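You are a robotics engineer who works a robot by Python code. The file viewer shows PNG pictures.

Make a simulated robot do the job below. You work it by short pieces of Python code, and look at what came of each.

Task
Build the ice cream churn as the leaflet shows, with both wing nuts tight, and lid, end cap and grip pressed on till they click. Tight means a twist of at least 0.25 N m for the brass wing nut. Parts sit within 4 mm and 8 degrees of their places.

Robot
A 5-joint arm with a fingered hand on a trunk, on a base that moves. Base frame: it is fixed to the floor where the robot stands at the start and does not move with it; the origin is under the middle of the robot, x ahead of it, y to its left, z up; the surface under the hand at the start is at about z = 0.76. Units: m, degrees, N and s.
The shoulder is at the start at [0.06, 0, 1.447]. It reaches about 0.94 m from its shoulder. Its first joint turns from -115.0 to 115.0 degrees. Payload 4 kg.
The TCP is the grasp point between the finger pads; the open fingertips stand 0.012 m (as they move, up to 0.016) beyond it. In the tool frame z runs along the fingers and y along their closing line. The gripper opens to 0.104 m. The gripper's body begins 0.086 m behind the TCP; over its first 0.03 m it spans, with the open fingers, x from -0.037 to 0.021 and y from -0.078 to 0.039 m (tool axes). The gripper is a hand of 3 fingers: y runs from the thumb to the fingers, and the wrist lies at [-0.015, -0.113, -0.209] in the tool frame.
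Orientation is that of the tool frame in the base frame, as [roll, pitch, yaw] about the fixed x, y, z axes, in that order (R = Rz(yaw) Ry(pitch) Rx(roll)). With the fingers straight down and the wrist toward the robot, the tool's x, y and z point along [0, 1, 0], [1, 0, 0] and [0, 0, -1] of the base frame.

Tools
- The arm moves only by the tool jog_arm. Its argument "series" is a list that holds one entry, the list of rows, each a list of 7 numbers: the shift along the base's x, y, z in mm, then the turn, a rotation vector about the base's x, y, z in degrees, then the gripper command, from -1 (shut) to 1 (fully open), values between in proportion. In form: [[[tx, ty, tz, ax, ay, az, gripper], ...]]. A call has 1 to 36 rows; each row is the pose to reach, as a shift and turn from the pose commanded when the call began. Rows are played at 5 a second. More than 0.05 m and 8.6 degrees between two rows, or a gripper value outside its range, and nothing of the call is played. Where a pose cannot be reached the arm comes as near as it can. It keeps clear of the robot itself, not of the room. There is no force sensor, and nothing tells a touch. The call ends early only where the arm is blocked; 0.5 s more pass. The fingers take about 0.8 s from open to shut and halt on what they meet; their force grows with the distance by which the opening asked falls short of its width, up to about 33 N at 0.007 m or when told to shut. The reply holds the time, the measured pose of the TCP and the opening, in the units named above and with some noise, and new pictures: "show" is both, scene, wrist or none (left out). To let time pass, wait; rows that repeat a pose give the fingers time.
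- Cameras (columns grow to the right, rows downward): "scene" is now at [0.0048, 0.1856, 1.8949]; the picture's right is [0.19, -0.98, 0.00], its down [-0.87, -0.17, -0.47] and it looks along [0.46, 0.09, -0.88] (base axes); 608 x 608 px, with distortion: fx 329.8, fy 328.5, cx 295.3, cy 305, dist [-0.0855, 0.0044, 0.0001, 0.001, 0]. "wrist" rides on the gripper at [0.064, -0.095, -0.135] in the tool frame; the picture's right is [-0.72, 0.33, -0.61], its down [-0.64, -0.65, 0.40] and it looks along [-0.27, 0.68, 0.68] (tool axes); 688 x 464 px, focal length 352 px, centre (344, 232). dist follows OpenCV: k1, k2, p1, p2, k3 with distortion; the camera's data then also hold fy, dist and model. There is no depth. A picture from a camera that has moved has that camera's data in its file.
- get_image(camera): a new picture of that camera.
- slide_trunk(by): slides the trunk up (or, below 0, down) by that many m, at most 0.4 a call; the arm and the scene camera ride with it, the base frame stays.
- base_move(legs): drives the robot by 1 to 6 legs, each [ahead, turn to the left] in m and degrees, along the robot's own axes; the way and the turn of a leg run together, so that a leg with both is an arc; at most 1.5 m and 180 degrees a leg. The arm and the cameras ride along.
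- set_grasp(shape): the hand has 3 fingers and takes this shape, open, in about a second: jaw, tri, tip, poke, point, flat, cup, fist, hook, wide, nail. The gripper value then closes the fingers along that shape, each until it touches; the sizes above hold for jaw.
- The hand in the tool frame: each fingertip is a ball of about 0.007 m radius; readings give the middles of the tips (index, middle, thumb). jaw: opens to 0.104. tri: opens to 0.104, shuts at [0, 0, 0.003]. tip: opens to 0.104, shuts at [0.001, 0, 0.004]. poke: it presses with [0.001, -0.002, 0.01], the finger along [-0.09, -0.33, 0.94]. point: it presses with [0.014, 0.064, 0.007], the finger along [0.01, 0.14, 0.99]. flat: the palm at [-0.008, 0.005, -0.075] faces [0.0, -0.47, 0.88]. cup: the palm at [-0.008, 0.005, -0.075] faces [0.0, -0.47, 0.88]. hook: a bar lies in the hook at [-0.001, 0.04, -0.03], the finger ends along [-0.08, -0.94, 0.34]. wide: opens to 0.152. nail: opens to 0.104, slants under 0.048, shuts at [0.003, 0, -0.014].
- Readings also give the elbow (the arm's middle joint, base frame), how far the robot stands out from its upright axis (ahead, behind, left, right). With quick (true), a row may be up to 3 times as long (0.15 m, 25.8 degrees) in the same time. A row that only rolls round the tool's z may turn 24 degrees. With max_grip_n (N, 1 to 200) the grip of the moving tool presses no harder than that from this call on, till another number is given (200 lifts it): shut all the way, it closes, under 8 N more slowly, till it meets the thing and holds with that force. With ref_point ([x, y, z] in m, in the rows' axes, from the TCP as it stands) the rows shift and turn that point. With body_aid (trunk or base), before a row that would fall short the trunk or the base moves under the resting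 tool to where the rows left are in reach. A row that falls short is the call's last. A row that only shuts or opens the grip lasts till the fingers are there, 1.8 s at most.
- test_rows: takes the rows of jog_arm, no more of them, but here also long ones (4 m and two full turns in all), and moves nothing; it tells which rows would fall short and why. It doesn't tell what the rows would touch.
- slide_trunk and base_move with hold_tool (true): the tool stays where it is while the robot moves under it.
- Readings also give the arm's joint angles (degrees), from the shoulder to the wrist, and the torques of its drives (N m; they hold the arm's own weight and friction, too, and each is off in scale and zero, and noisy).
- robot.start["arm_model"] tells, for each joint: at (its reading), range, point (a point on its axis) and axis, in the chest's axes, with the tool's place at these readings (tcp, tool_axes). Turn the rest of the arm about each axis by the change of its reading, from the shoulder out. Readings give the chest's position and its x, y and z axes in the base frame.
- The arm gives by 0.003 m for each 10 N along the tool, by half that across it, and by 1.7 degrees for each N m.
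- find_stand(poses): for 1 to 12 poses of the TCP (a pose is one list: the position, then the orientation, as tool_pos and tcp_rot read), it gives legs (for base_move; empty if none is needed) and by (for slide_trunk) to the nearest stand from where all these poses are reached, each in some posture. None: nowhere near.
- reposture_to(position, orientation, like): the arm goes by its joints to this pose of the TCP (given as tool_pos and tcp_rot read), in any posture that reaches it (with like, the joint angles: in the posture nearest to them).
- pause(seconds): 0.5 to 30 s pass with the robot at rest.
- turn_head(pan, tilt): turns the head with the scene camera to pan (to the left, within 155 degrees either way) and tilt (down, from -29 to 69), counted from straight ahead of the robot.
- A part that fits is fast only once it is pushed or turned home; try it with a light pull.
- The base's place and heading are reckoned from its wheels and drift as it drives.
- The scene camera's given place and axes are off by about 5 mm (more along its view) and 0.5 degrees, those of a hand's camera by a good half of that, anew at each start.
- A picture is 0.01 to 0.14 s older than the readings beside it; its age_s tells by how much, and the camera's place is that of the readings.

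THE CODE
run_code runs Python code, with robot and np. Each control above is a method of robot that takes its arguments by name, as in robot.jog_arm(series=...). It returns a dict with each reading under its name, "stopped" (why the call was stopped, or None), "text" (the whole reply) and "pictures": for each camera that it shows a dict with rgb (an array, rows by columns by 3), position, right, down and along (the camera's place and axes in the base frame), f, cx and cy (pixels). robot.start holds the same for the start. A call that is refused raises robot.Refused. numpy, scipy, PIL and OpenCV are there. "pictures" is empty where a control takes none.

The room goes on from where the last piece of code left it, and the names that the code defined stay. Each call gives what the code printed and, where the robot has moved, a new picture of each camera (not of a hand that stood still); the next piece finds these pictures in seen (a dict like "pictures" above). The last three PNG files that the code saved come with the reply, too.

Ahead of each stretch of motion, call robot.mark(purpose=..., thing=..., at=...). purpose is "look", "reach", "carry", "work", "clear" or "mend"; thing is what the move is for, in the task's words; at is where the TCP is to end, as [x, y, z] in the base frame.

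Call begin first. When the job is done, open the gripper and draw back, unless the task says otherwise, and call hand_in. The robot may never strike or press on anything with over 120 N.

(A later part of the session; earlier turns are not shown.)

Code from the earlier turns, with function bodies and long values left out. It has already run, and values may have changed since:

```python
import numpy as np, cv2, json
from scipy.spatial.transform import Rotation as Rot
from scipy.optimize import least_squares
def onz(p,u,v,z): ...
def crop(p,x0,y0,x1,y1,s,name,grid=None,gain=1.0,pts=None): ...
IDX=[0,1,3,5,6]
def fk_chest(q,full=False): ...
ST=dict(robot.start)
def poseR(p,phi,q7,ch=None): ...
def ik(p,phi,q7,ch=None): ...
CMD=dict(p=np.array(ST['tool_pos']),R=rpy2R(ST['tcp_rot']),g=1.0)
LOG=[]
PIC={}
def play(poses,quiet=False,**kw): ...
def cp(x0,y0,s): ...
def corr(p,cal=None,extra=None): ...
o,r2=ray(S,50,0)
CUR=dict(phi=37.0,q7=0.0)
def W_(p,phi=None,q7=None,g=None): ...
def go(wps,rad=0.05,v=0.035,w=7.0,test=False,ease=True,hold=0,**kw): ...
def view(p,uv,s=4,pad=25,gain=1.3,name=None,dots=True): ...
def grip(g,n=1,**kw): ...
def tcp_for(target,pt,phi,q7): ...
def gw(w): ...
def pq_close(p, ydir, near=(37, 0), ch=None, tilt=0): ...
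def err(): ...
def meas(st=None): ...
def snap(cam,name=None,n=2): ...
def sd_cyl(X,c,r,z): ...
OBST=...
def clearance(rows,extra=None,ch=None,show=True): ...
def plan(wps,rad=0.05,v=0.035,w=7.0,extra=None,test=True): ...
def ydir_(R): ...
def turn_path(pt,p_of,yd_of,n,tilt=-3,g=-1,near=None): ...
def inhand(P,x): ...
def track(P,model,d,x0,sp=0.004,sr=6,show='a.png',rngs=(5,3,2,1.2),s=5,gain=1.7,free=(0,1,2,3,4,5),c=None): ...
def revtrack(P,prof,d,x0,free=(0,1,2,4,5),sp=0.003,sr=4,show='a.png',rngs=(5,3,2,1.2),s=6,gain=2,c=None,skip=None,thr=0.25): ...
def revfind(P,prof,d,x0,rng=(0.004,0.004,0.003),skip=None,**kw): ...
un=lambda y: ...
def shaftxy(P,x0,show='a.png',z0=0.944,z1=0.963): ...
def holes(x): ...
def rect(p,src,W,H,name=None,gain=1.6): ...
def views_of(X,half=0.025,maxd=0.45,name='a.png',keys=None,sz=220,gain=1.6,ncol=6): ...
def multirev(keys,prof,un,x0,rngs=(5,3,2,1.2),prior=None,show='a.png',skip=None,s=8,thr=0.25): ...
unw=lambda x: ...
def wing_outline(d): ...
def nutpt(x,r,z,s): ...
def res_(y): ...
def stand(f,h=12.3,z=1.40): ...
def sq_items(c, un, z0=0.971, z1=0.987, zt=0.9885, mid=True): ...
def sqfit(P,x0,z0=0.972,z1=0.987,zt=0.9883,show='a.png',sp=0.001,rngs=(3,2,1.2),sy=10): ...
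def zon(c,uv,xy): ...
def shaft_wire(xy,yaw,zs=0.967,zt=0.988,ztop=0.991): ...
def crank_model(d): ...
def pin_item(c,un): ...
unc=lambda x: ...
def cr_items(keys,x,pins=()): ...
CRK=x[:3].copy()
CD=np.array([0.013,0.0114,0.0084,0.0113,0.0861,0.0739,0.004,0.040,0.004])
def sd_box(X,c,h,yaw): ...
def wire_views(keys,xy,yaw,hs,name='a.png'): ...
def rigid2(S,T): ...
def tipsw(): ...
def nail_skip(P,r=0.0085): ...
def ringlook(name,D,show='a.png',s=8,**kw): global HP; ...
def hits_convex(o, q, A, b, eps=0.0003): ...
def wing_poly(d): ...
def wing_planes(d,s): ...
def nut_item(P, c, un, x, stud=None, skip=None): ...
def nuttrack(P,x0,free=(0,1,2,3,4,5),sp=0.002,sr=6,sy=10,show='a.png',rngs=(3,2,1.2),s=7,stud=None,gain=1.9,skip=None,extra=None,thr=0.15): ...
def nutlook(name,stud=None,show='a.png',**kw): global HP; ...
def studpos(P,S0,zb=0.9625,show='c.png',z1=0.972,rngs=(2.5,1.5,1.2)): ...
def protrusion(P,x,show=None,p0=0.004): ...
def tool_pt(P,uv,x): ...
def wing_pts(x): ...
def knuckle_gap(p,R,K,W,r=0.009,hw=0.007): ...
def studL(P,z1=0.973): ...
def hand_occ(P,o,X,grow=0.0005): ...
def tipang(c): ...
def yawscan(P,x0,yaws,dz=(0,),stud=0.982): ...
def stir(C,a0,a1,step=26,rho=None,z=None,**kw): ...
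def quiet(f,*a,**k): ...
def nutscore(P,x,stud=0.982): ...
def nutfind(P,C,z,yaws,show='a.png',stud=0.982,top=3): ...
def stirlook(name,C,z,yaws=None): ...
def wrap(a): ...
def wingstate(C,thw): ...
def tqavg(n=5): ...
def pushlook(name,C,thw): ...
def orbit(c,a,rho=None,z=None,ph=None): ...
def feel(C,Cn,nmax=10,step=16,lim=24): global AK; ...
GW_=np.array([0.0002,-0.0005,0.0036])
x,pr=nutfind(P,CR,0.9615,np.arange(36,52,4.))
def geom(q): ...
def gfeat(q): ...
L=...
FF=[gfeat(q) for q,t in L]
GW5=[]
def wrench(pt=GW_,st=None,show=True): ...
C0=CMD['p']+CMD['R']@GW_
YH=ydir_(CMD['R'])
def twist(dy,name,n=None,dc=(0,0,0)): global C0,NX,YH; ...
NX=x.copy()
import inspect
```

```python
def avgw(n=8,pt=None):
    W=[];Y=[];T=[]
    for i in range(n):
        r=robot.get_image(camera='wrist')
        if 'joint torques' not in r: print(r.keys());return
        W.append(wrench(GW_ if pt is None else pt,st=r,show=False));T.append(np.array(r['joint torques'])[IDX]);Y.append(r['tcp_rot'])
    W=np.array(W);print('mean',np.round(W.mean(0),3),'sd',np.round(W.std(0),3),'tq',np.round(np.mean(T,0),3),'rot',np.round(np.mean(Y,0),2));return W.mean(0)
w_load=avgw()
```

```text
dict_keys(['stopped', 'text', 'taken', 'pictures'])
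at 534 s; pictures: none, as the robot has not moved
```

```python
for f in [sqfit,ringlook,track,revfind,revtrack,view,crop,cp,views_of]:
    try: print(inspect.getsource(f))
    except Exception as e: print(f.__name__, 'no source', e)
P=PIC['X11']
```

```text
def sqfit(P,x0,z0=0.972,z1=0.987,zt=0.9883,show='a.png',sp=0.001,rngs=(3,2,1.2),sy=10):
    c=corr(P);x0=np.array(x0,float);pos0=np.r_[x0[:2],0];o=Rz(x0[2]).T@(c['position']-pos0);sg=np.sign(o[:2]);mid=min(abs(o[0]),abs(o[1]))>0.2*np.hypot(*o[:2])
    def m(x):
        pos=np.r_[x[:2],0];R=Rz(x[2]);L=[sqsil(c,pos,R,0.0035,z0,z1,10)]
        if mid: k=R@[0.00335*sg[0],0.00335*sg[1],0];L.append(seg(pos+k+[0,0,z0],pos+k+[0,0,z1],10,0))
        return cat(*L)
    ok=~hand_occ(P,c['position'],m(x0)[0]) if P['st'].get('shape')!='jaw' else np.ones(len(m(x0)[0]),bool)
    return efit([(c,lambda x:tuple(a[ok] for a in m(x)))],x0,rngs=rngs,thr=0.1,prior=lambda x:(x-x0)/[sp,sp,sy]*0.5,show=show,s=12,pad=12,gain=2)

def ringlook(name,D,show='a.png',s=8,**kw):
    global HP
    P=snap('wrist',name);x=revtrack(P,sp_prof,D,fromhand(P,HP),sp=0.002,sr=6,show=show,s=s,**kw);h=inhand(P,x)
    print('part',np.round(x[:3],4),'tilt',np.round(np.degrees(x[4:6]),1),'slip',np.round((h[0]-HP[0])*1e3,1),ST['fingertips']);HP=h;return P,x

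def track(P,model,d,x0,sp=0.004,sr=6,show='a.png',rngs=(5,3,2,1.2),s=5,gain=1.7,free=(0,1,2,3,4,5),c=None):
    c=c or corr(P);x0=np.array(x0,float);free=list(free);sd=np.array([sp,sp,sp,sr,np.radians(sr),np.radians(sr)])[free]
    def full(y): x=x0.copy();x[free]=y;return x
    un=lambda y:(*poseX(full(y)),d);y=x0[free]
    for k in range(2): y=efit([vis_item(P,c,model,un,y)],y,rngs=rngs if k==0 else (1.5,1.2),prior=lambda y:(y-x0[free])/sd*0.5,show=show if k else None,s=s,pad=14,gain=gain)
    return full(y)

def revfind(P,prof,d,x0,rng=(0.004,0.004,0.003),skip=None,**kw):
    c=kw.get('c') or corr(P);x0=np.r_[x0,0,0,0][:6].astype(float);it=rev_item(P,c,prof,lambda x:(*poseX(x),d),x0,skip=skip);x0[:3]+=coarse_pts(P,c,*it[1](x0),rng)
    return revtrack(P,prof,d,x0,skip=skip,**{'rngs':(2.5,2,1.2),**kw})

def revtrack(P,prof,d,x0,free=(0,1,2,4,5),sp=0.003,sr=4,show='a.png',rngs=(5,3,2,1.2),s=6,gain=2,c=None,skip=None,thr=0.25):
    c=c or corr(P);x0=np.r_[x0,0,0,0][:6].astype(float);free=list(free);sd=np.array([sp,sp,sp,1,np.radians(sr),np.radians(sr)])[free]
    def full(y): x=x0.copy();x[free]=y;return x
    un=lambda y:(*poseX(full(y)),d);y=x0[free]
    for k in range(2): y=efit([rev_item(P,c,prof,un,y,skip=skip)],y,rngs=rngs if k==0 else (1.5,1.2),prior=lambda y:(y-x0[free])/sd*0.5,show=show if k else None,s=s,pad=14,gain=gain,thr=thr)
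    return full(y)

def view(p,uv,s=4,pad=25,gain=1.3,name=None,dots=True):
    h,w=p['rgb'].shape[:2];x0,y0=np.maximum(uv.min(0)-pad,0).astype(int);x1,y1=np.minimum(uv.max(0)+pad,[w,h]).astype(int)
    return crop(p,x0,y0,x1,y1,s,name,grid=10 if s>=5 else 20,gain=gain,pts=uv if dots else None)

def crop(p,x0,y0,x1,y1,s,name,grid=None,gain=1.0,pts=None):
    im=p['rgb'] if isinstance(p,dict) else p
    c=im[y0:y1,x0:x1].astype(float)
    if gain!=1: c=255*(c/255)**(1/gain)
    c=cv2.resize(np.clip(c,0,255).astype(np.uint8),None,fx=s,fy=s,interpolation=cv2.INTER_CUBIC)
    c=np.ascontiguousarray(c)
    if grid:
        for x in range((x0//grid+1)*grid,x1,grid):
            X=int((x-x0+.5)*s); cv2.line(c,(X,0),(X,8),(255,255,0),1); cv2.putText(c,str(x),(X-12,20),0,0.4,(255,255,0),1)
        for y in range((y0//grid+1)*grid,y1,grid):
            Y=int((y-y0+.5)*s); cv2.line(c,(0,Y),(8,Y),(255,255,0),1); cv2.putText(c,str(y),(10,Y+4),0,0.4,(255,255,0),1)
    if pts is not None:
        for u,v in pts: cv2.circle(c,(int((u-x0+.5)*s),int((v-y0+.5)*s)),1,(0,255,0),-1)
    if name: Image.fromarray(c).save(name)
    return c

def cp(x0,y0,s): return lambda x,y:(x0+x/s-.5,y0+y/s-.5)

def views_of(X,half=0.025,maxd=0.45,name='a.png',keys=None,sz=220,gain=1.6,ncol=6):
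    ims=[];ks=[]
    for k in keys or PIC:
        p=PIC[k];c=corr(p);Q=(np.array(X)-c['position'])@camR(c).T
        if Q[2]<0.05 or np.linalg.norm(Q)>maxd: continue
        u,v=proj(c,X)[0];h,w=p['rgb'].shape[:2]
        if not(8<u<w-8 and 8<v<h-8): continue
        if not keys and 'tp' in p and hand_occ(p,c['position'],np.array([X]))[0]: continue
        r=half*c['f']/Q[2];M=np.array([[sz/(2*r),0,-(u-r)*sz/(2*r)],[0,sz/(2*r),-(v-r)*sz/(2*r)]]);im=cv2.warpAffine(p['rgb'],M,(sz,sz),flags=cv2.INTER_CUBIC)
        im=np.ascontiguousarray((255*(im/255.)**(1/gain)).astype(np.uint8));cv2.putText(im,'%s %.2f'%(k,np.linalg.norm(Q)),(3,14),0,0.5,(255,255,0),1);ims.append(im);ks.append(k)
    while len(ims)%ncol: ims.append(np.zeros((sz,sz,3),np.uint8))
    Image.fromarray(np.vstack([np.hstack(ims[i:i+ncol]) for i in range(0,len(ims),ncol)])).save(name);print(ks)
at 534 s; pictures: none, as the robot has not moved
```

```python
P=PIC['X11']
xs=sqfit(P,[0.357,0.542,17],sp=0.003,rngs=(5,3,2,1.2));print(xs)
NR=NX.copy();NLp=2*xs[:2]-NR[:2];print('left nut predicted',NLp,'bar yaw',np.degrees(np.arctan2(*(NR[:2]-xs[:2])[::-1])))
C=np.r_[NLp,0.975];a=(37,0)
for k in range(3): a=pq_close(tcp_for(C,GW_,*a),59,near=a,tilt=-1.5)
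pL=tcp_for(C,GW_,*a);print(a,pL,ik(pL,*a))
aR=pq_close(CMD['p'],YH+9,near=(CUR['phi'],CUR['q7']),tilt=-1.5)
wps=[W_(CMD['p']+[0,0,0.002],*aR,gw(0.056)),W_(CMD['p']+[0,0,0.045],*aR),W_(pL+[0,0,0.05],*a),W_(pL+[0,0,0.022],*a)]
rows=plan(wps,rad=0.03)
clearance([(pL,poseR(pL,*a)[0],gw(0.056))])
r2,ae=turn_path(GW_,lambda s:C,lambda s:59-42*s,8,tilt=-1.5,near=a,g=gw(0.035));clearance(r2);print(ae)
```

```text
fit [ 0.3486  0.5305 10.9221] sd [0.0006 0.0009 1.3623] med px 0.41 n 30
[ 0.3486  0.5305 10.9221]
left nut predicted [0.2865 0.6291] bar yaw -57.779523591079055
[38.8412 -8.8873] [0.2865 0.6295 0.9786] [-38.0272  59.5745 128.6911 -47.1068  -8.8873]
{'left wall': (46, 9, 3), 'stud R': (-6, 0, 8), 'stud L': (10, 10, 0), 'shaft': (27, 5, 0), 'tabs': (52, 0, 8), 'bar': (5, 0, 8), 'washer': (47, 5, 0), 'nut R': (-18, 0, 8), 'nut L': (3, 10, 0)}
11 rows; every row is in reach
{'left wall': (46, 0, 3), 'tub': (57, 0, 8), 'stud L': (-3, 0, 0), 'tabs': (41, 0, 8), 'bar': (7, 0, 0), 'nut L': (-19, 0, 0)}
Traceback (most recent call last):
  File "code310", line 11, in <module>
    r2,ae=turn_path(GW_,lambda s:C,lambda s:59-42*s,8,tilt=-1.5,near=a,g=gw(0.035));clearance(r2);print(ae)
          ~~~~~~~~~^^^^^^^^^^^^^^^^^^^^^^^^^^^^^^^^^^^^^^^^^^^^^^^^^^^^^^^^^^^^^^^^
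  File "code109", line 3, in turn_path
    out=[];near=near or (CUR['phi'],CUR['q7'])
                ^^^^^^^^^^^^^^^^^^^^^^^^^^^^^^
ValueError: The truth value of an array with more than one element is ambiguous. Use a.any() or a.all()
at 534 s; pictures: scene, wrist, a.png
```

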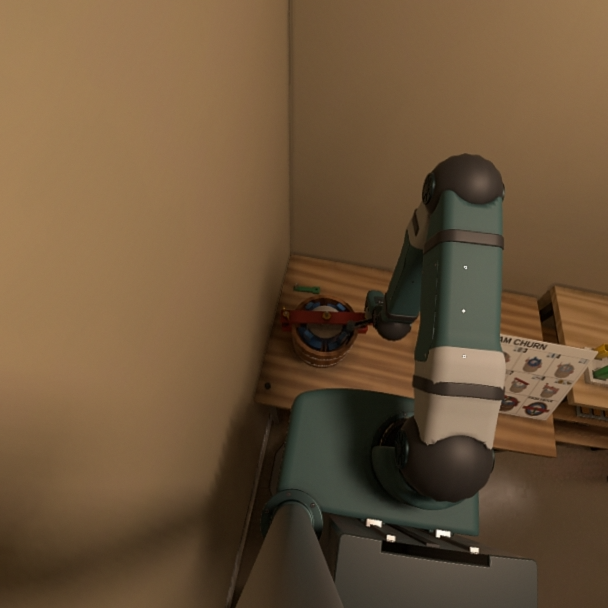

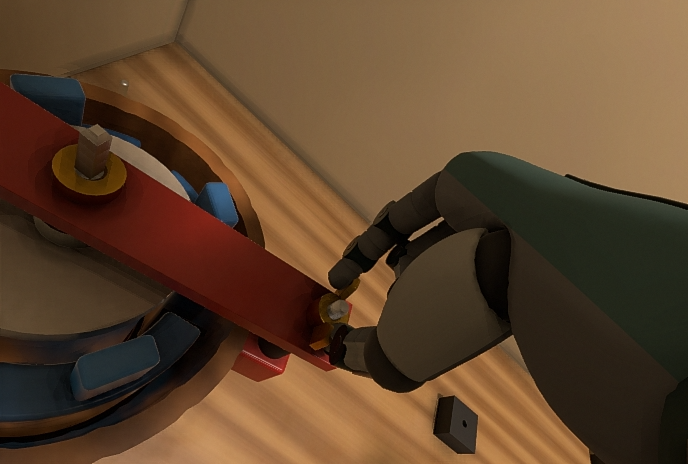

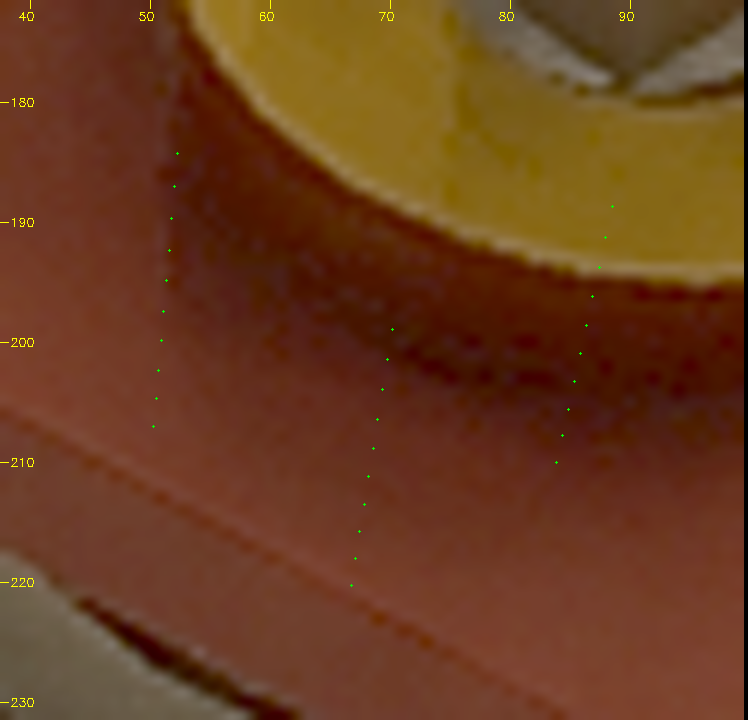

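```python
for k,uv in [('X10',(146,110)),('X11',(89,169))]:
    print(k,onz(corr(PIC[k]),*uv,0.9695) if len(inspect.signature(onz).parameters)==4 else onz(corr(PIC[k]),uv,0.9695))
ks=[k for k in PIC if k.startswith('X')];print(ks)
views_of([0.357,0.542,0.97],half=0.04,keys=ks,name='b.png')
```

```text
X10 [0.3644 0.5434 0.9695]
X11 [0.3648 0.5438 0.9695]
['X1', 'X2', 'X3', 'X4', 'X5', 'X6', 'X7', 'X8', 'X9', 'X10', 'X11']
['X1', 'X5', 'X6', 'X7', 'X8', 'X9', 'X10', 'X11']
at 534 s; pictures: b.png
```

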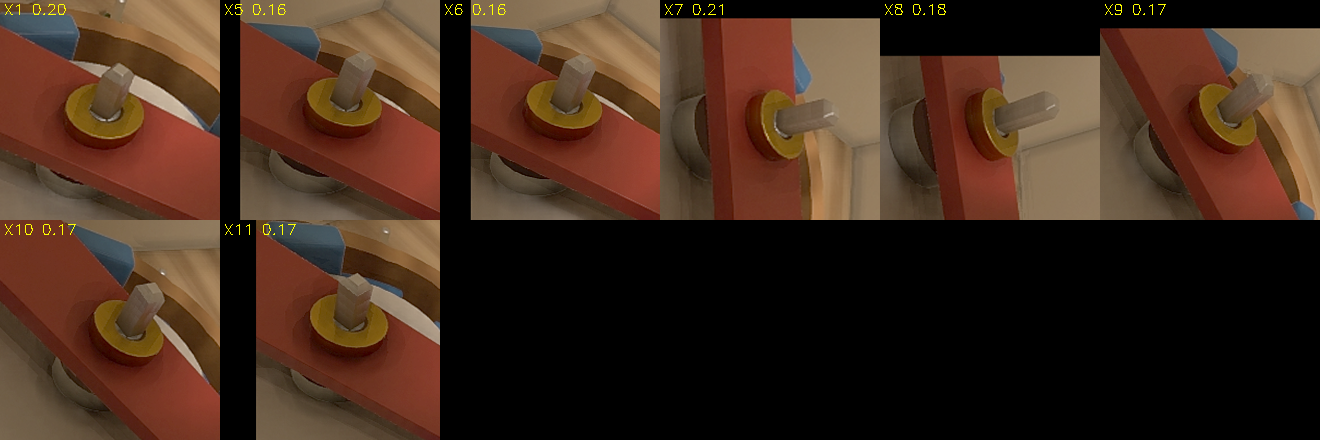

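```python
for k in ['X9','X10','X11']:
    xs=sqfit(PIC[k],[0.3645,0.5435,15],sp=0.002,rngs=(4,3,2,1.2))
NR=NX.copy();NLp=2*xs[:2]-NR[:2];print('left nut predicted',NLp,'bar yaw',np.degrees(np.arctan2(*(NR[:2]-xs[:2])[::-1])))
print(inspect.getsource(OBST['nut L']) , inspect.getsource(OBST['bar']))
for k in ['X1','X2','X3','X4','X5','X6','X7','X8']: print(k,np.round(PIC[k]['tp'],3))
```

```text
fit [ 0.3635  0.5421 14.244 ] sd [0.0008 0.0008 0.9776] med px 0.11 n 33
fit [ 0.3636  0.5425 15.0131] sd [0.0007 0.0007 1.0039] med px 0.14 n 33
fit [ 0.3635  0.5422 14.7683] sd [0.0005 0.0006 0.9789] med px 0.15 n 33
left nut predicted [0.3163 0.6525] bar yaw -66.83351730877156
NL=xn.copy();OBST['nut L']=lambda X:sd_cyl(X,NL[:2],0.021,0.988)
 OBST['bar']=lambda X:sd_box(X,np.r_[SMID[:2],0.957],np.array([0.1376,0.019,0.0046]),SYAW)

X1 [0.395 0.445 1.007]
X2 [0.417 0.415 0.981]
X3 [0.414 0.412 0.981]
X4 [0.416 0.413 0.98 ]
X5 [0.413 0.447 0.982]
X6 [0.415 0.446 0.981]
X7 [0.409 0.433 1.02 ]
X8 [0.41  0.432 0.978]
at 534 s; pictures: a.png
```

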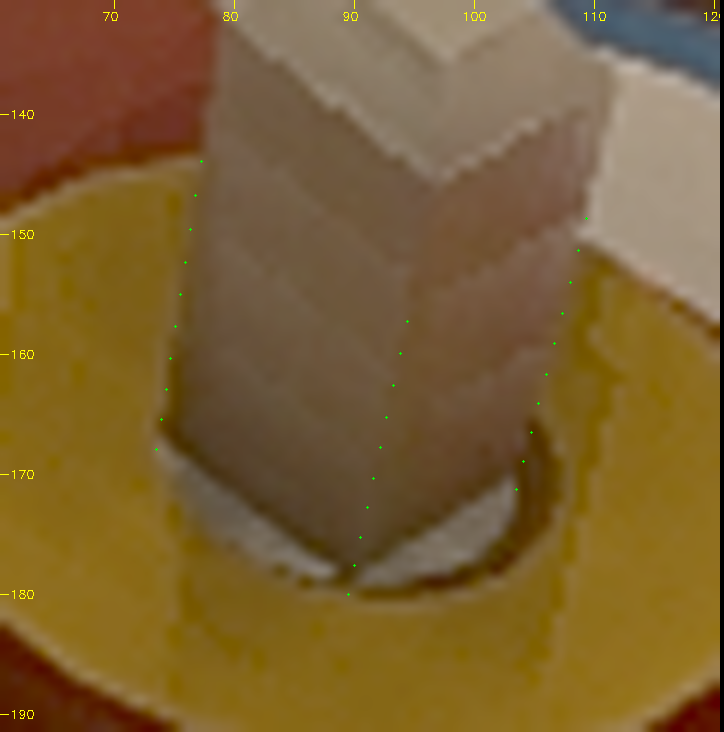

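```python
SHF=np.array([0.3635,0.5423,14.7]);NL=np.r_[NLp,0.9615,46,0,0];SMID=np.r_[SHF[:2],0.96];SYAW=-66.8
OBST['nut R']=lambda X:sd_cyl(X,NR[:2],0.021,0.982);OBST['nut L']=lambda X:sd_cyl(X,NL[:2],0.021,0.982)
OBST['shaft']=lambda X:sd_cyl(X,SHF[:2],0.005,0.9935);OBST['washer']=lambda X:sd_cyl(X,SHF[:2],0.0135,0.9695)
for k in ['stud L','stud R']: OBST.pop(k,None)
C=np.r_[NLp,0.975];a=(37,0)
for k in range(3): a=tuple(pq_close(tcp_for(C,GW_,*a),56,near=a,tilt=-1.5))
pL=tcp_for(C,GW_,*a);print(a,pL,ik(pL,*a))
r2,ae=turn_path(GW_,lambda s:C,lambda s:56-42*s,8,tilt=-1.5,near=a,g=gw(0.035));clearance(r2);print(ae)
wps=[W_(CMD['p']+[0,0,0.001],*aR,gw(0.056)),W_(CMD['p']+[0,0,0.048],*aR),W_(pL+[0,0,0.05],*a),W_(pL+[0,0,0.024],*a)]
rows=plan(wps,rad=0.03)
robot.mark(purpose='clear',thing='wing nut',at=[float(v) for v in CMD['p']+[0,0,0.001]])
go(wps[:1],hold=1);wrench();print(ST['width'],ST['fingertips'])
robot.mark(purpose='reach',thing='wing nut',at=[float(v) for v in pL])
go(wps[1:],rad=0.03);wrench()
P=snap('wrist','Y1');NL,pr=nutfind(P,NL[:2],0.9615,np.arange(34,59,4.))
```

```text
(np.float64(38.69720016123283), np.float64(-6.786257393919314)) [0.3165 0.6529 0.9786] [-36.7     59.6463 122.7039 -41.0474  -6.7863]
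{'left wall': (41, 0, 3), 'tub': (57, 0, 8), 'shaft': (57, 7, 16), 'tabs': (43, 0, 8), 'bar': (6, 0, 8), 'nut L': (-6, 0, 8)}
[47.8002 43.3179]
{'left wall': (31, 10, 3), 'shaft': (33, 6, 8), 'tabs': (52, 0, 8), 'bar': (5, 0, 8), 'washer': (49, 6, 8), 'nut R': (-15, 0, 8), 'nut L': (13, 10, 8)}
11 rows; every row is in reach
t 535.0 tcp [0.412  0.4301 0.9797] err mm [-0.6 -2.2  1.1] rot [-0.1 -0.1 -0.1] w 0.0572 q [ -4.3  59.5 131.5 -49.7  -7. ] phi 38.7 tq [  1.08 -15.1    0.93  -0.74   0.  ] ch [-0.0216, 0.2813, 1.4019] stop None
force on thing (chest axes) [ 0.1 -1.8 -0.3] clockwise twist 0.08 +- 0.06 dtq [ 0.78  0.02  0.01  0.05 -0.01]
0.0572 [[-0.0005, 0.0356, 0.0038], [-0.0087, -0.0033, -0.0472], [0.0005, -0.0372, 0.0027]]
t 537.3 tcp [0.3153 0.651  1.0036] err mm [-1.1 -1.9  0.9] rot [-0.   0.1 -0.1] w 0.0571 q [-36.7  55.1 125.6 -39.3  -6.7] phi 38.6 tq [ -0.37 -15.79  -0.16  -0.81   0.04] ch [-0.0212, 0.2812, 1.4019] stop None
force on thing (chest axes) [-1.1  0.9  0.5] clockwise twist -0.03 +- 0.06 dtq [-0.67  0.17  0.24 -0.02  0.03]
fit [ 0.3205  0.6537  0.9617 46.4089] sd [0.0005 0.0002 0.0006 0.1804] med px 0.16 n 115
fit [ 0.3205  0.6537  0.9617 46.409 ] sd [0.0005 0.0002 0.0006 0.1804] med px 0.16 n 115
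fit [0.0085] sd [0.0001] med px 0.07 n 24
nut [ 0.3205  0.6537  0.9617 46.409 ] stud out 8.47 mm
at 537 s; pictures: scene, wrist, a.png, c.png
```

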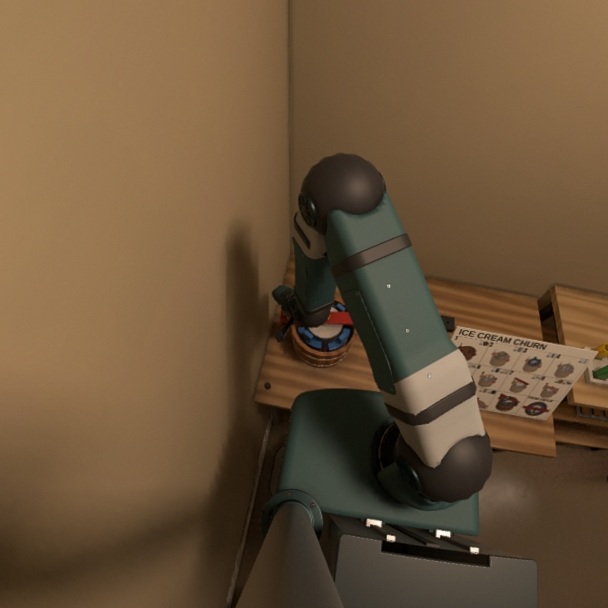

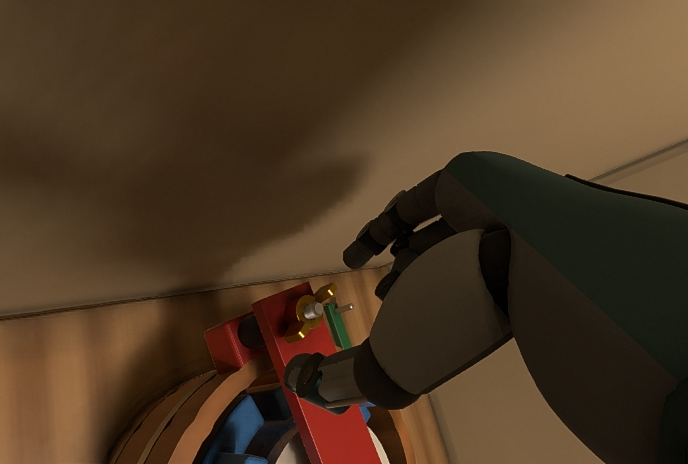

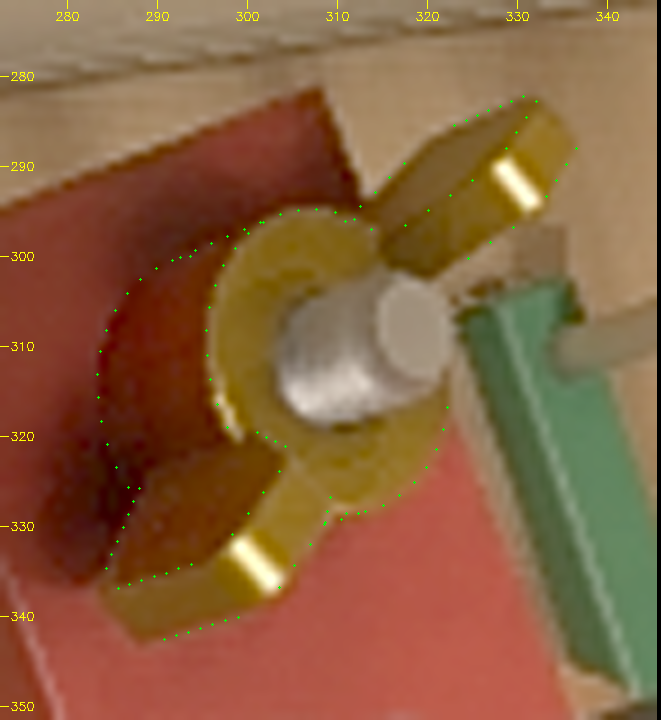

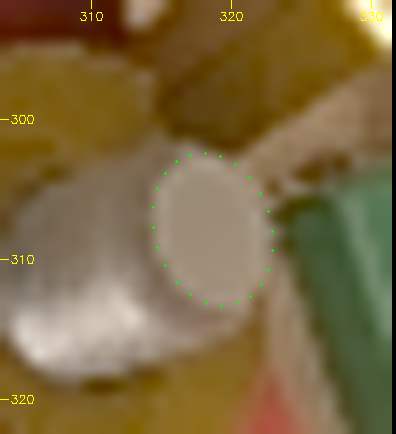

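```python
C=np.r_[NL[:2]+[0.0003,0.0006],0.9745];a=(CUR['phi'],CUR['q7'])
for k in range(3): a=tuple(pq_close(tcp_for(C,GW_,*a),56.5,near=a,tilt=-1.5))
pL=tcp_for(C,GW_,*a)
robot.mark(purpose='reach',thing='wing nut',at=[float(v) for v in pL])
go([W_(pL+[0,0,0.014],*a),W_(pL,*a)],rad=0.008,v=0.012)
P=snap('wrist','Y2');NL,pr=nutfind(P,NL[:2],0.9615,np.arange(40,53,4.));h=inhand(P,NL);print('axis in tool',np.round(h[0]+h[1][:,2]*0.0135,4),'hand',ydir_(meas()[1]));wrench()
```

```text
t 538.4 tcp [0.3197 0.6538 0.9792] err mm [-1.2 -0.9  1.1] rot [ 0.1 -0.  -0.1] w 0.0571 q [-36.5  59.6 122.4 -40.8  -7.6] phi 38.8 tq [  0.04 -15.9   -0.28  -0.82   0.  ] ch [-0.0215, 0.2815, 1.4019] stop None
fit [ 0.3206  0.6535  0.9612 46.3351] sd [0.0004 0.0001 0.0005 0.1691] med px 0.16 n 111
fit [ 0.3206  0.6535  0.9612 46.3351] sd [0.0004 0.0001 0.0005 0.1691] med px 0.16 n 111
fit [0.0085] sd [0.0001] med px 0.07 n 24
nut [ 0.3206  0.6535  0.9612 46.3351] stud out 8.46 mm
axis in tool [-0.0006  0.0003  0.0043] hand 56.40796546340733
force on thing (chest axes) [ 0.1  0.7 -1. ] clockwise twist -0.04 +- 0.06 dtq [-0.26  0.48 -0.04 -0.03 -0.01]
at 538 s; pictures: scene, wrist, a.png, c.png
```

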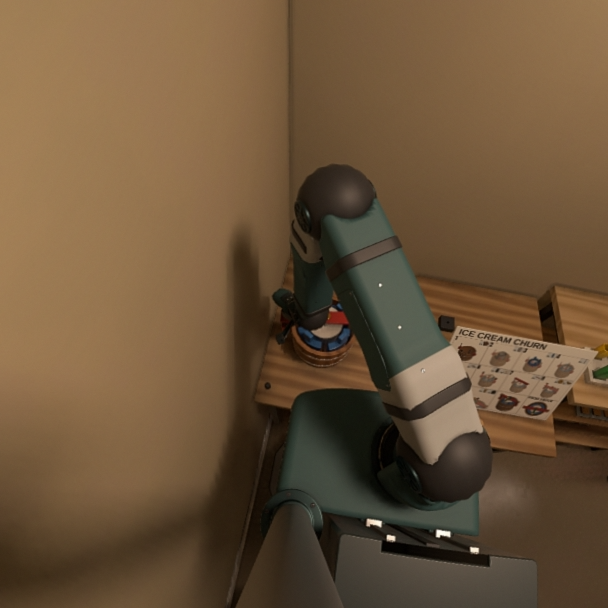

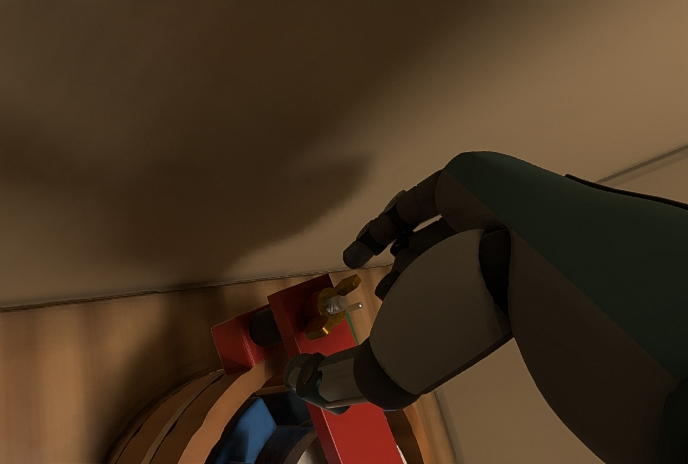

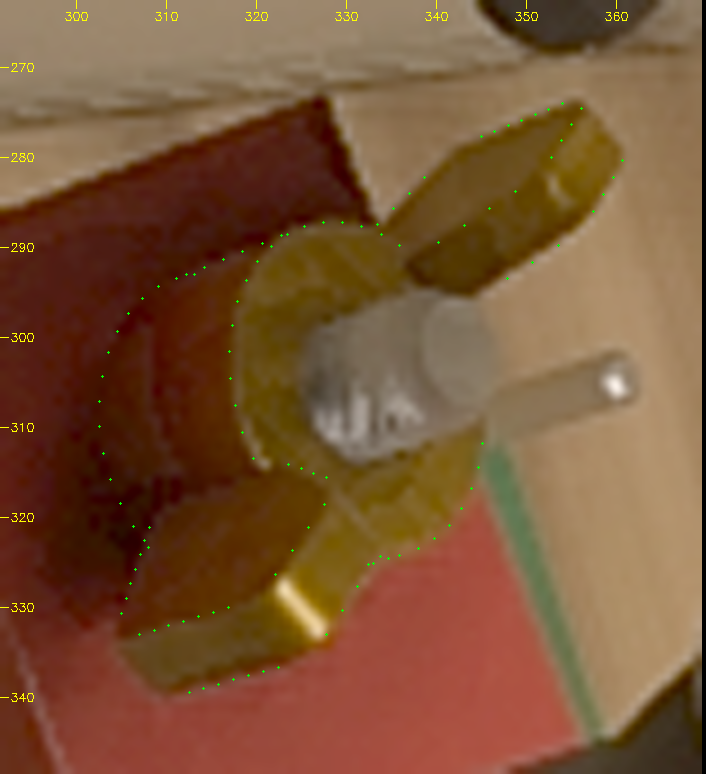

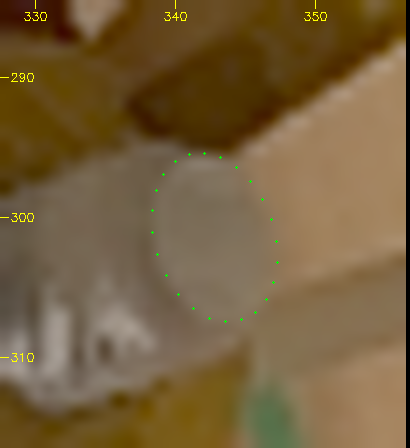

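```python
robot.mark(purpose='work',thing='wing nut',at=[float(v) for v in CMD['p']])
grip(-1,max_grip_n=15);print(ST['fingertips']);wrench()
C0=CMD['p']+CMD['R']@GW_;YH=ydir_(CMD['R']);NX=NL.copy()
tp_=np.array(ST['fingertips']);
if tp_[0,1]-tp_[2,1]>0.040: P=twist(26,'Y3')
```

```text
t 540.1 tcp [0.3201 0.6561 0.9794] err mm [-0.9  1.4  1.3] rot [ 0.1 -0.2  0.1] w 0.0291 q [-36.6  59.6 122.2 -40.8  -7.7] phi 39.0 tq [ -1.01 -15.23   1.42  -0.21   0.19] ch [-0.02129, 0.2824, 1.4027] stop None
[[0.0013, 0.0175, 0.0031], [-0.0088, -0.0046, -0.051], [-0.004, -0.0151, 0.0015]]
force on thing (chest axes) [-4.2  0.6  0.3] clockwise twist 0.10 +- 0.06 dtq [-1.31  1.18  1.68  0.59  0.18]
at 540 s; pictures: scene, wrist
```

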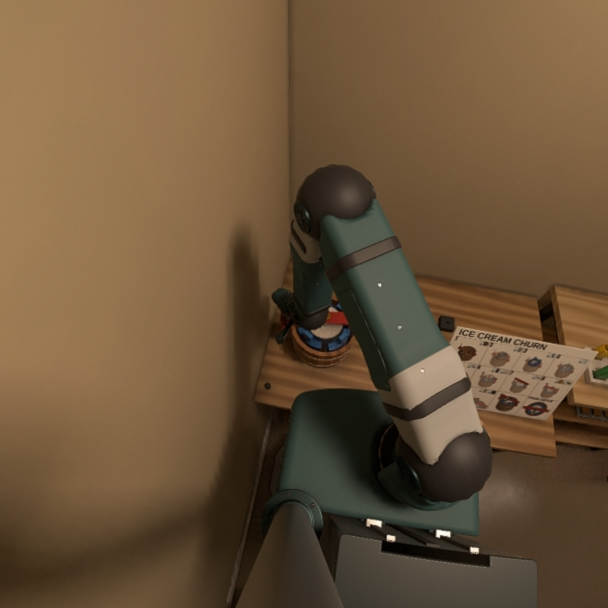

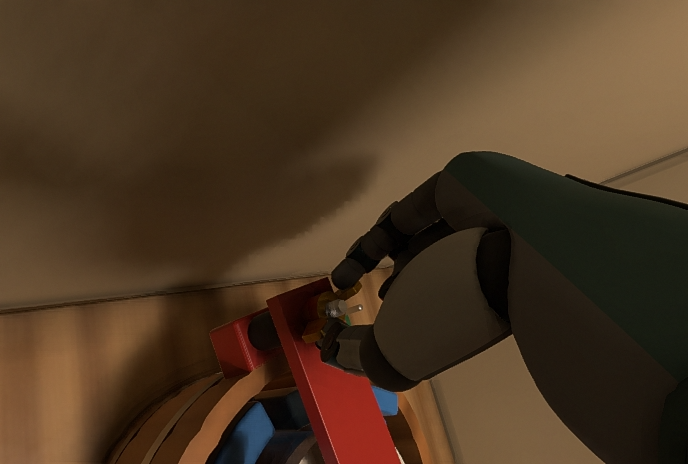

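```python
P=snap('wrist','Y3');NX,pr=quiet(nutfind,P,NX[:2],0.9615,np.arange(30,51,4.));print(NX)
P=twist(20,'Y4')
```

```text
[ 0.3194  0.6535  0.9625 42.8413  0.      0.    ]
hand 36.9 nut 31.0 [0.3191 0.6541 0.963 ] out 8.19 axis in tool [-0.0028 -0.0024  0.0032] tips [0.0024, 0.011, 0.0027] [-0.0078, -0.0107, 0.0019] err [-1.7  3.4  2.2]
force on thing (chest axes) [-0.3 -7.1  0.6] clockwise twist 0.38 +- 0.06 dtq [2.87 1.61 2.33 0.78 0.04]
at 542 s; pictures: scene, wrist, a.png, c.png
```

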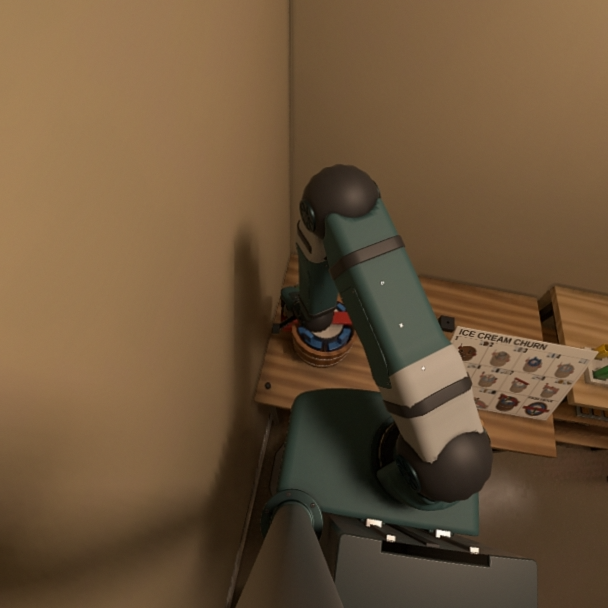

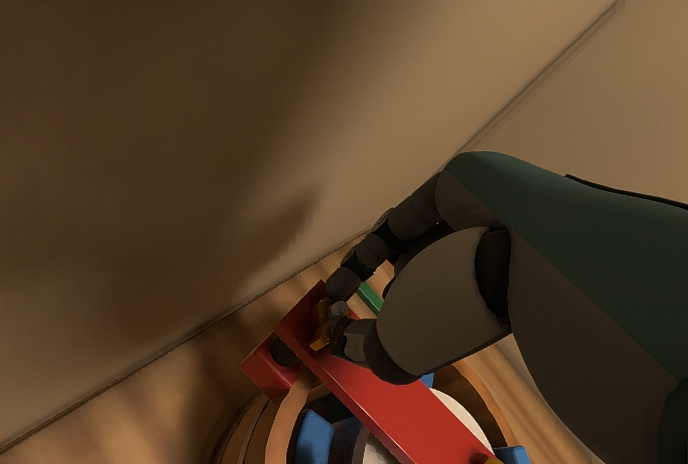

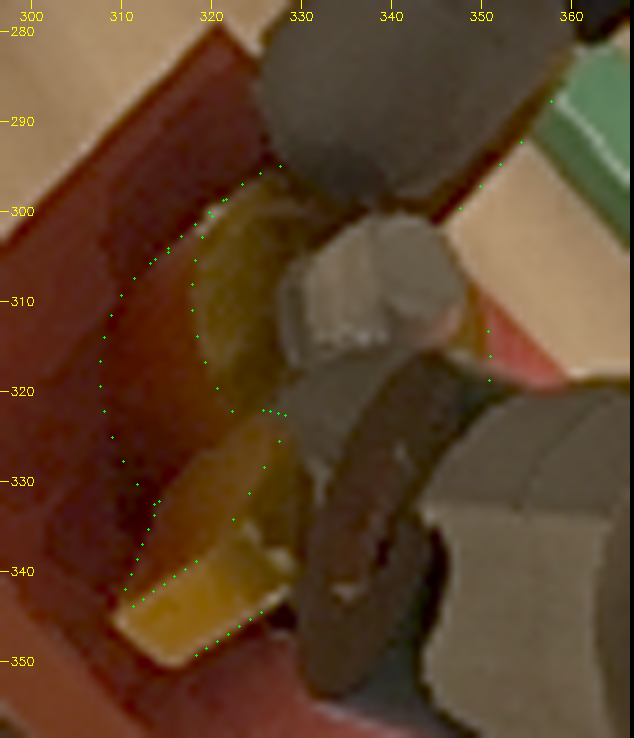

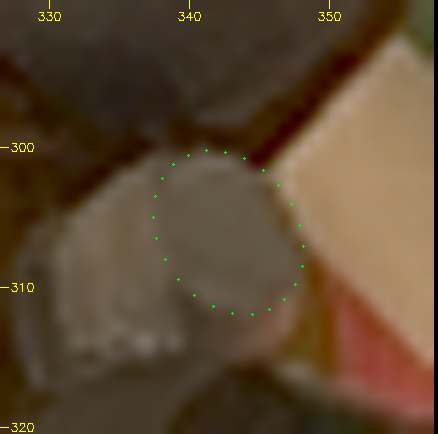

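```python
def twist(dy,name,n=None,dc=(0,0,0),g=-1):
    global YH,C0,NX
    y0=YH;c0=C0.copy();rows,aend=turn_path(GW_,lambda s:c0+np.array(dc)*s,lambda s:y0-dy*s,n or max(2,int(abs(dy)/4)),tilt=-1.5,near=(CUR['phi'],CUR['q7']),g=g)
    play(rows,quiet=True);CUR['phi'],CUR['q7']=aend;YH-=dy;C0=c0+dc
    P=snap('wrist',name);NX,pr=quiet(nutfind,P,NX[:2],0.9615,np.arange(NX[3]-dy-6,NX[3]+7,4.));h=inhand(P,NX)
    print('hand %.1f nut %.1f'%(ydir_(meas()[1]),NX[3]),np.round(NX[:3],4),'out %.2f'%(pr*1e3),'axis in tool',np.round(h[0]+h[1][:,2]*0.0135,4),'tips',ST['fingertips'][0],ST['fingertips'][2],'err',np.round(err()*1e3,1));wrench();return P
P=twist(14,'Y5',n=4,dc=(-0.0018,0.0022,-0.0003),g=gw(0.021))
```

```text
hand 23.2 nut 11.6 [0.3185 0.654  0.9626] out 8.44 axis in tool [-0.0029  0.0002  0.0038] tips [0.0019, 0.0178, 0.0046] [-0.0058, -0.018, 0.002] err [-1.9  0.   3. ]
force on thing (chest axes) [-2.9  3.1 -2.9] clockwise twist 0.63 +- 0.06 dtq [-1.29  1.75  0.76  0.52  0.48]
at 543 s; pictures: scene, wrist, a.png, c.png
```

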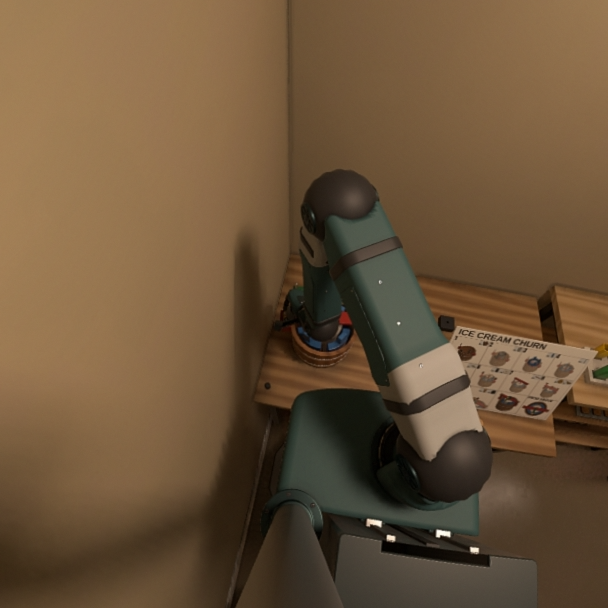

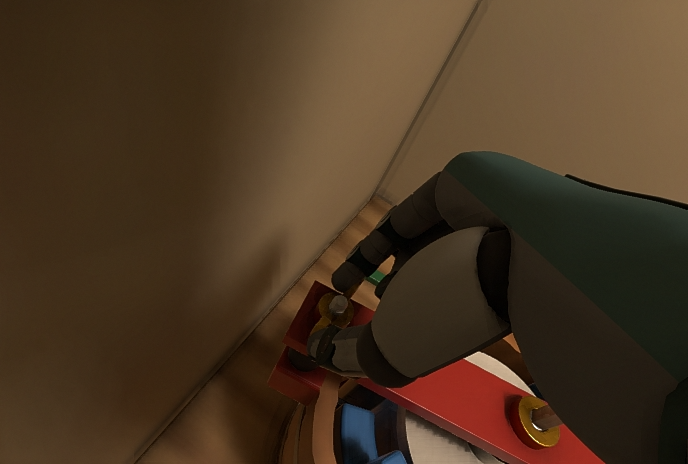

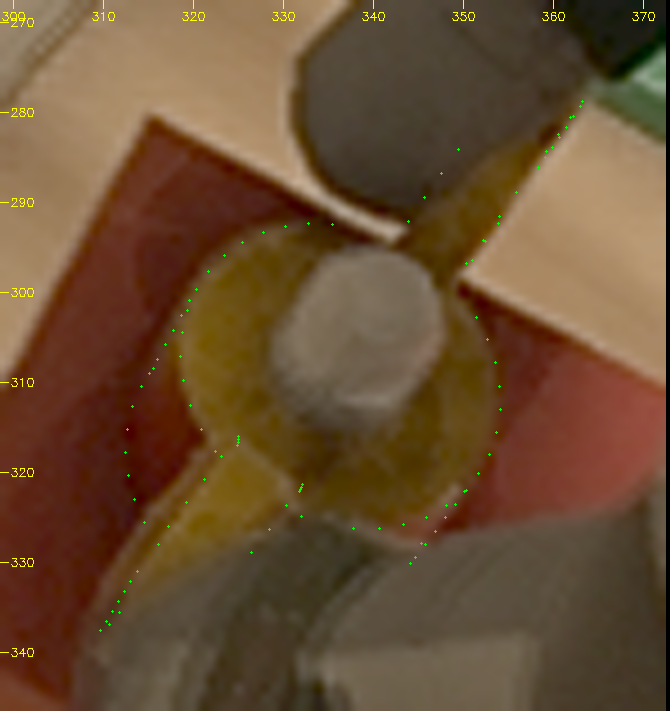

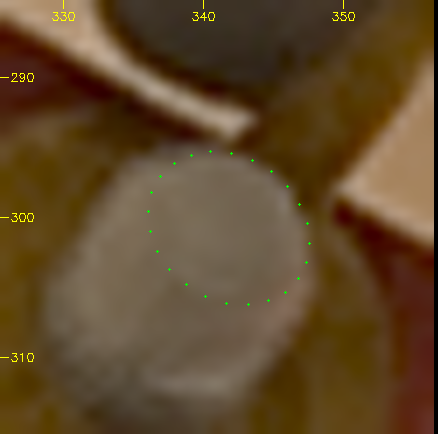

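```python
print(ST['joint angles'],ST['joint torques'])
rows,aend=turn_path(GW_,lambda s:C0+np.array([0,0,0.001])*s,lambda s:YH+9*s,2,tilt=-1.5,near=(CUR['phi'],CUR['q7']),g=gw(0.05))
rows[0]=(rows[0][0],rows[0][1],gw(0.03))
robot.mark(purpose='clear',thing='wing nut',at=[float(v) for v in rows[-1][0]])
play(rows);CUR['phi'],CUR['q7']=aend;wrench();print(ST['fingertips'])
P=snap('wrist','Y6');NL,pr=nutfind(P,NX[:2],0.9615,np.arange(4,25,4.))
for k in ['Y5','Y6']:
    try: print(sqfit(PIC[k],[0.3635,0.5423,15],sp=0.002,rngs=(4,3,2,1.2),show='b.png'))
    except Exception as e: print(k,e)
```

```text
[-34.1, 62.8, 0.0, 124.7, 0.0, -50.7, 31.6] [-0.99, -14.24, 0.34, 1.31, 0.09, -0.33, 0.47]
t 544.2 tcp [0.3195 0.6546 0.9798] err mm [-0.4 -1.2  1.2] rot [-0.2 -0.1 -0. ] w 0.0506 q [-34.4  61.  123.7 -45.2  21.2] phi 40.5 tq [  0.97 -16.56   0.08  -0.77   0.06] ch [-0.02239, 0.2831, 1.4009] stop None
force on thing (chest axes) [ 0.6 -1.   0.1] clockwise twist 0.12 +- 0.06 dtq [ 0.67 -0.4  -0.08  0.05  0.06]
[[0.0003, 0.0335, 0.004], [-0.0089, -0.0044, -0.0477], [0.001, -0.0346, 0.0027]]
fit [0.3203 0.654  0.9618 9.1006] sd [0.0004 0.0001 0.0006 0.1357] med px 0.18 n 130
fit [0.3203 0.654  0.9618 9.1004] sd [0.0004 0.0001 0.0006 0.1357] med px 0.18 n 130
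fit [0.0082] sd [0.0001] med px 0.09 n 24
nut [0.3203 0.654  0.9618 9.1004] stud out 8.21 mm
fit [ 0.3641  0.5439 16.2488] sd [0.0016 0.001  1.3491] med px 0.13 n 19
[ 0.3641  0.5439 16.2488]
fit [ 0.3641  0.5441 16.7863] sd [0.0022 0.0012 1.6284] med px 0.14 n 23
[ 0.3641  0.5441 16.7863]
at 544 s; pictures: scene, wrist, a.png, c.png, b.png
```

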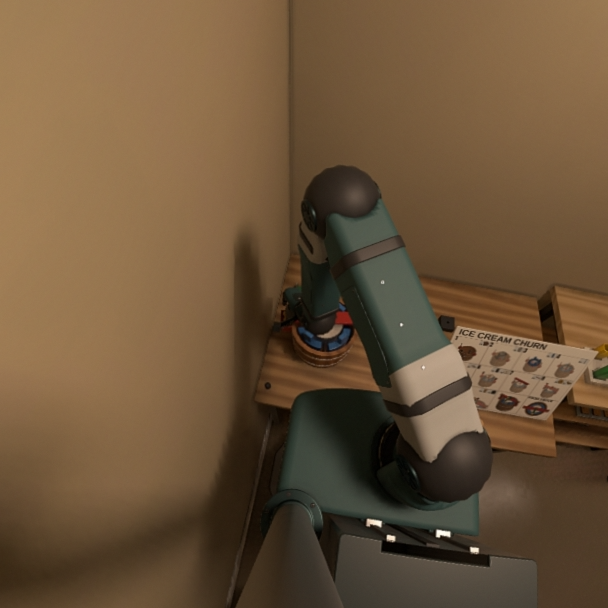

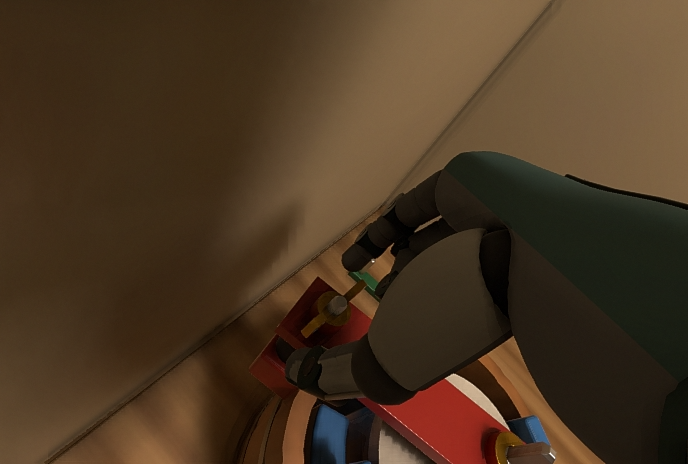

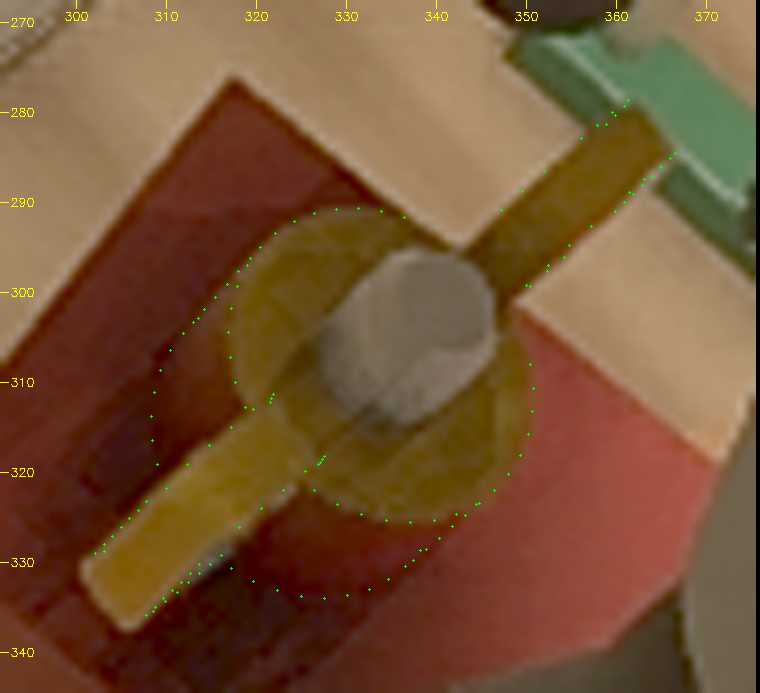

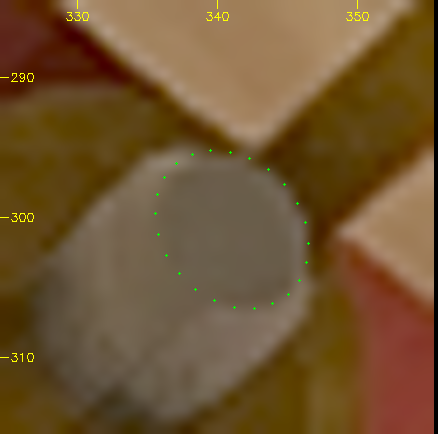

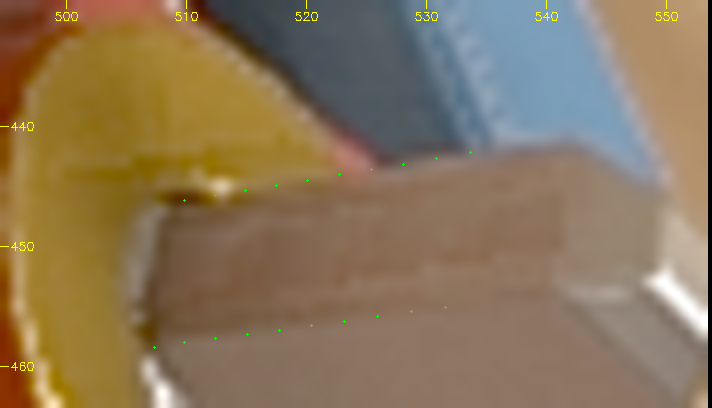

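```python
print(list(PIC))
views_of([0.43,0.08,0.85],half=0.2,maxd=0.8,name='a.png',sz=200,ncol=8,keys=[k for k in PIC if k[0] in 'LABs'][:32])
print(CD,CRK)
```

```text
['L1', 'L2', 'S1', 'L2b', 'W0', 'C1', 'C2', 'C3', 'C4', 'S2', 'C5', 'S3', 'C6', 'D1', 'S4', 'D2', 'D3', 'D4', 'D5', 'D6', 'D7', 'D8', 'D9', 'D10', 'D11', 'E1', 'S5', 'E2', 'E3', 'E4', 'E5', 'E6', 'E7', 'F1', 'F2', 'F3', 'F4', 'F5', 'F6', 'F7', 'G1', 'S6', 'G2', 'G3', 'G4', 'G5', 'G6', 'G7', 'G8', 'G9', 'G10', 'H1', 'H2', 'H3', 'H4', 'H5', 'H6', 'H7', 'H8', 'H9', 'H10', 'H11', 'H12', 'H11b', 'I1', 'I2', 'I3', 'I4', 'I5', 'I6', 'I7', 'J1', 'J2', 'J3', 'J4', 'J5', 'J6', 'K1', 'K2', 'K3', 'K4', 'K5', 'K6', 'M1', 'M2', 'M3', 'M4', 'M5', 'M6', 'N1', 'N2', 'N3', 'N4', 'N5', 'N6', 'N7', 'N8', 'N9', 'N10', 'N11', 'N12', 'N13', 'S7', 'O1', 'O2', 'O3', 'O4', 'O5', 'O6', 'O7', 'Q1', 'Q2', 'S8', 'Q3', 'Q4', 'Q5', 'Q6', 'Q7', 'Q8', 'Q9', 'Q10', 'Q11', 'Q12', 'Q13', 'R1', 'R2', 'R3', 'R4', 'R5', 'T1', 'T2', 'T3', 'T4', 'T5', 'T6', 'T7', 'T8', 'T9', 'T10', 'T11', 'T12', 'T13', 'T14', 'U1', 'U2', 'U3', 'U3b', 'U4', 'U5', 'U6', 'U7', 'U8', 'U9', 'U10', 'V1', 'V2', 'V3', 'V4', 'V5', 'V6', 'V7', 'V8', 'V9', 'V10', 'W1', 'W2', 'W3', 'W4', 'W5', 'W6', 'W7', 'W8', 'W9', 'W10', 'W11', 'W12', 'W13', 'W14', 'X1', 'X2', 'X3', 'X4', 'X5', 'X6', 'X7', 'X8', 'X9', 'X10', 'X11', 'Y1', 'Y2', 'Y3', 'Y4', 'Y5', 'Y6']
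['L1', 'L2', 'L2b']
[0.013  0.0114 0.0084 0.0113 0.0861 0.0739 0.004  0.04   0.004 ] [  0.5455   0.6387 108.1625]
at 544 s; pictures: a.png
```

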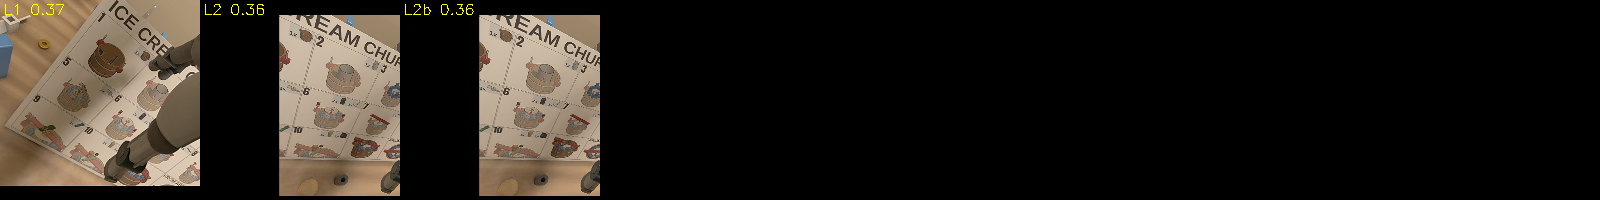

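```python
for k,n in [('L1','a.png'),('L2b','b.png')]:
    crop(PIC[k],0,0,688,464,2,n,gain=1.3)
import os;print([f for f in os.listdir('.') if f.endswith('.png')])
```

```text
['a.png', 'c.png', 'b.png']
at 544 s; pictures: a.png, b.png
```

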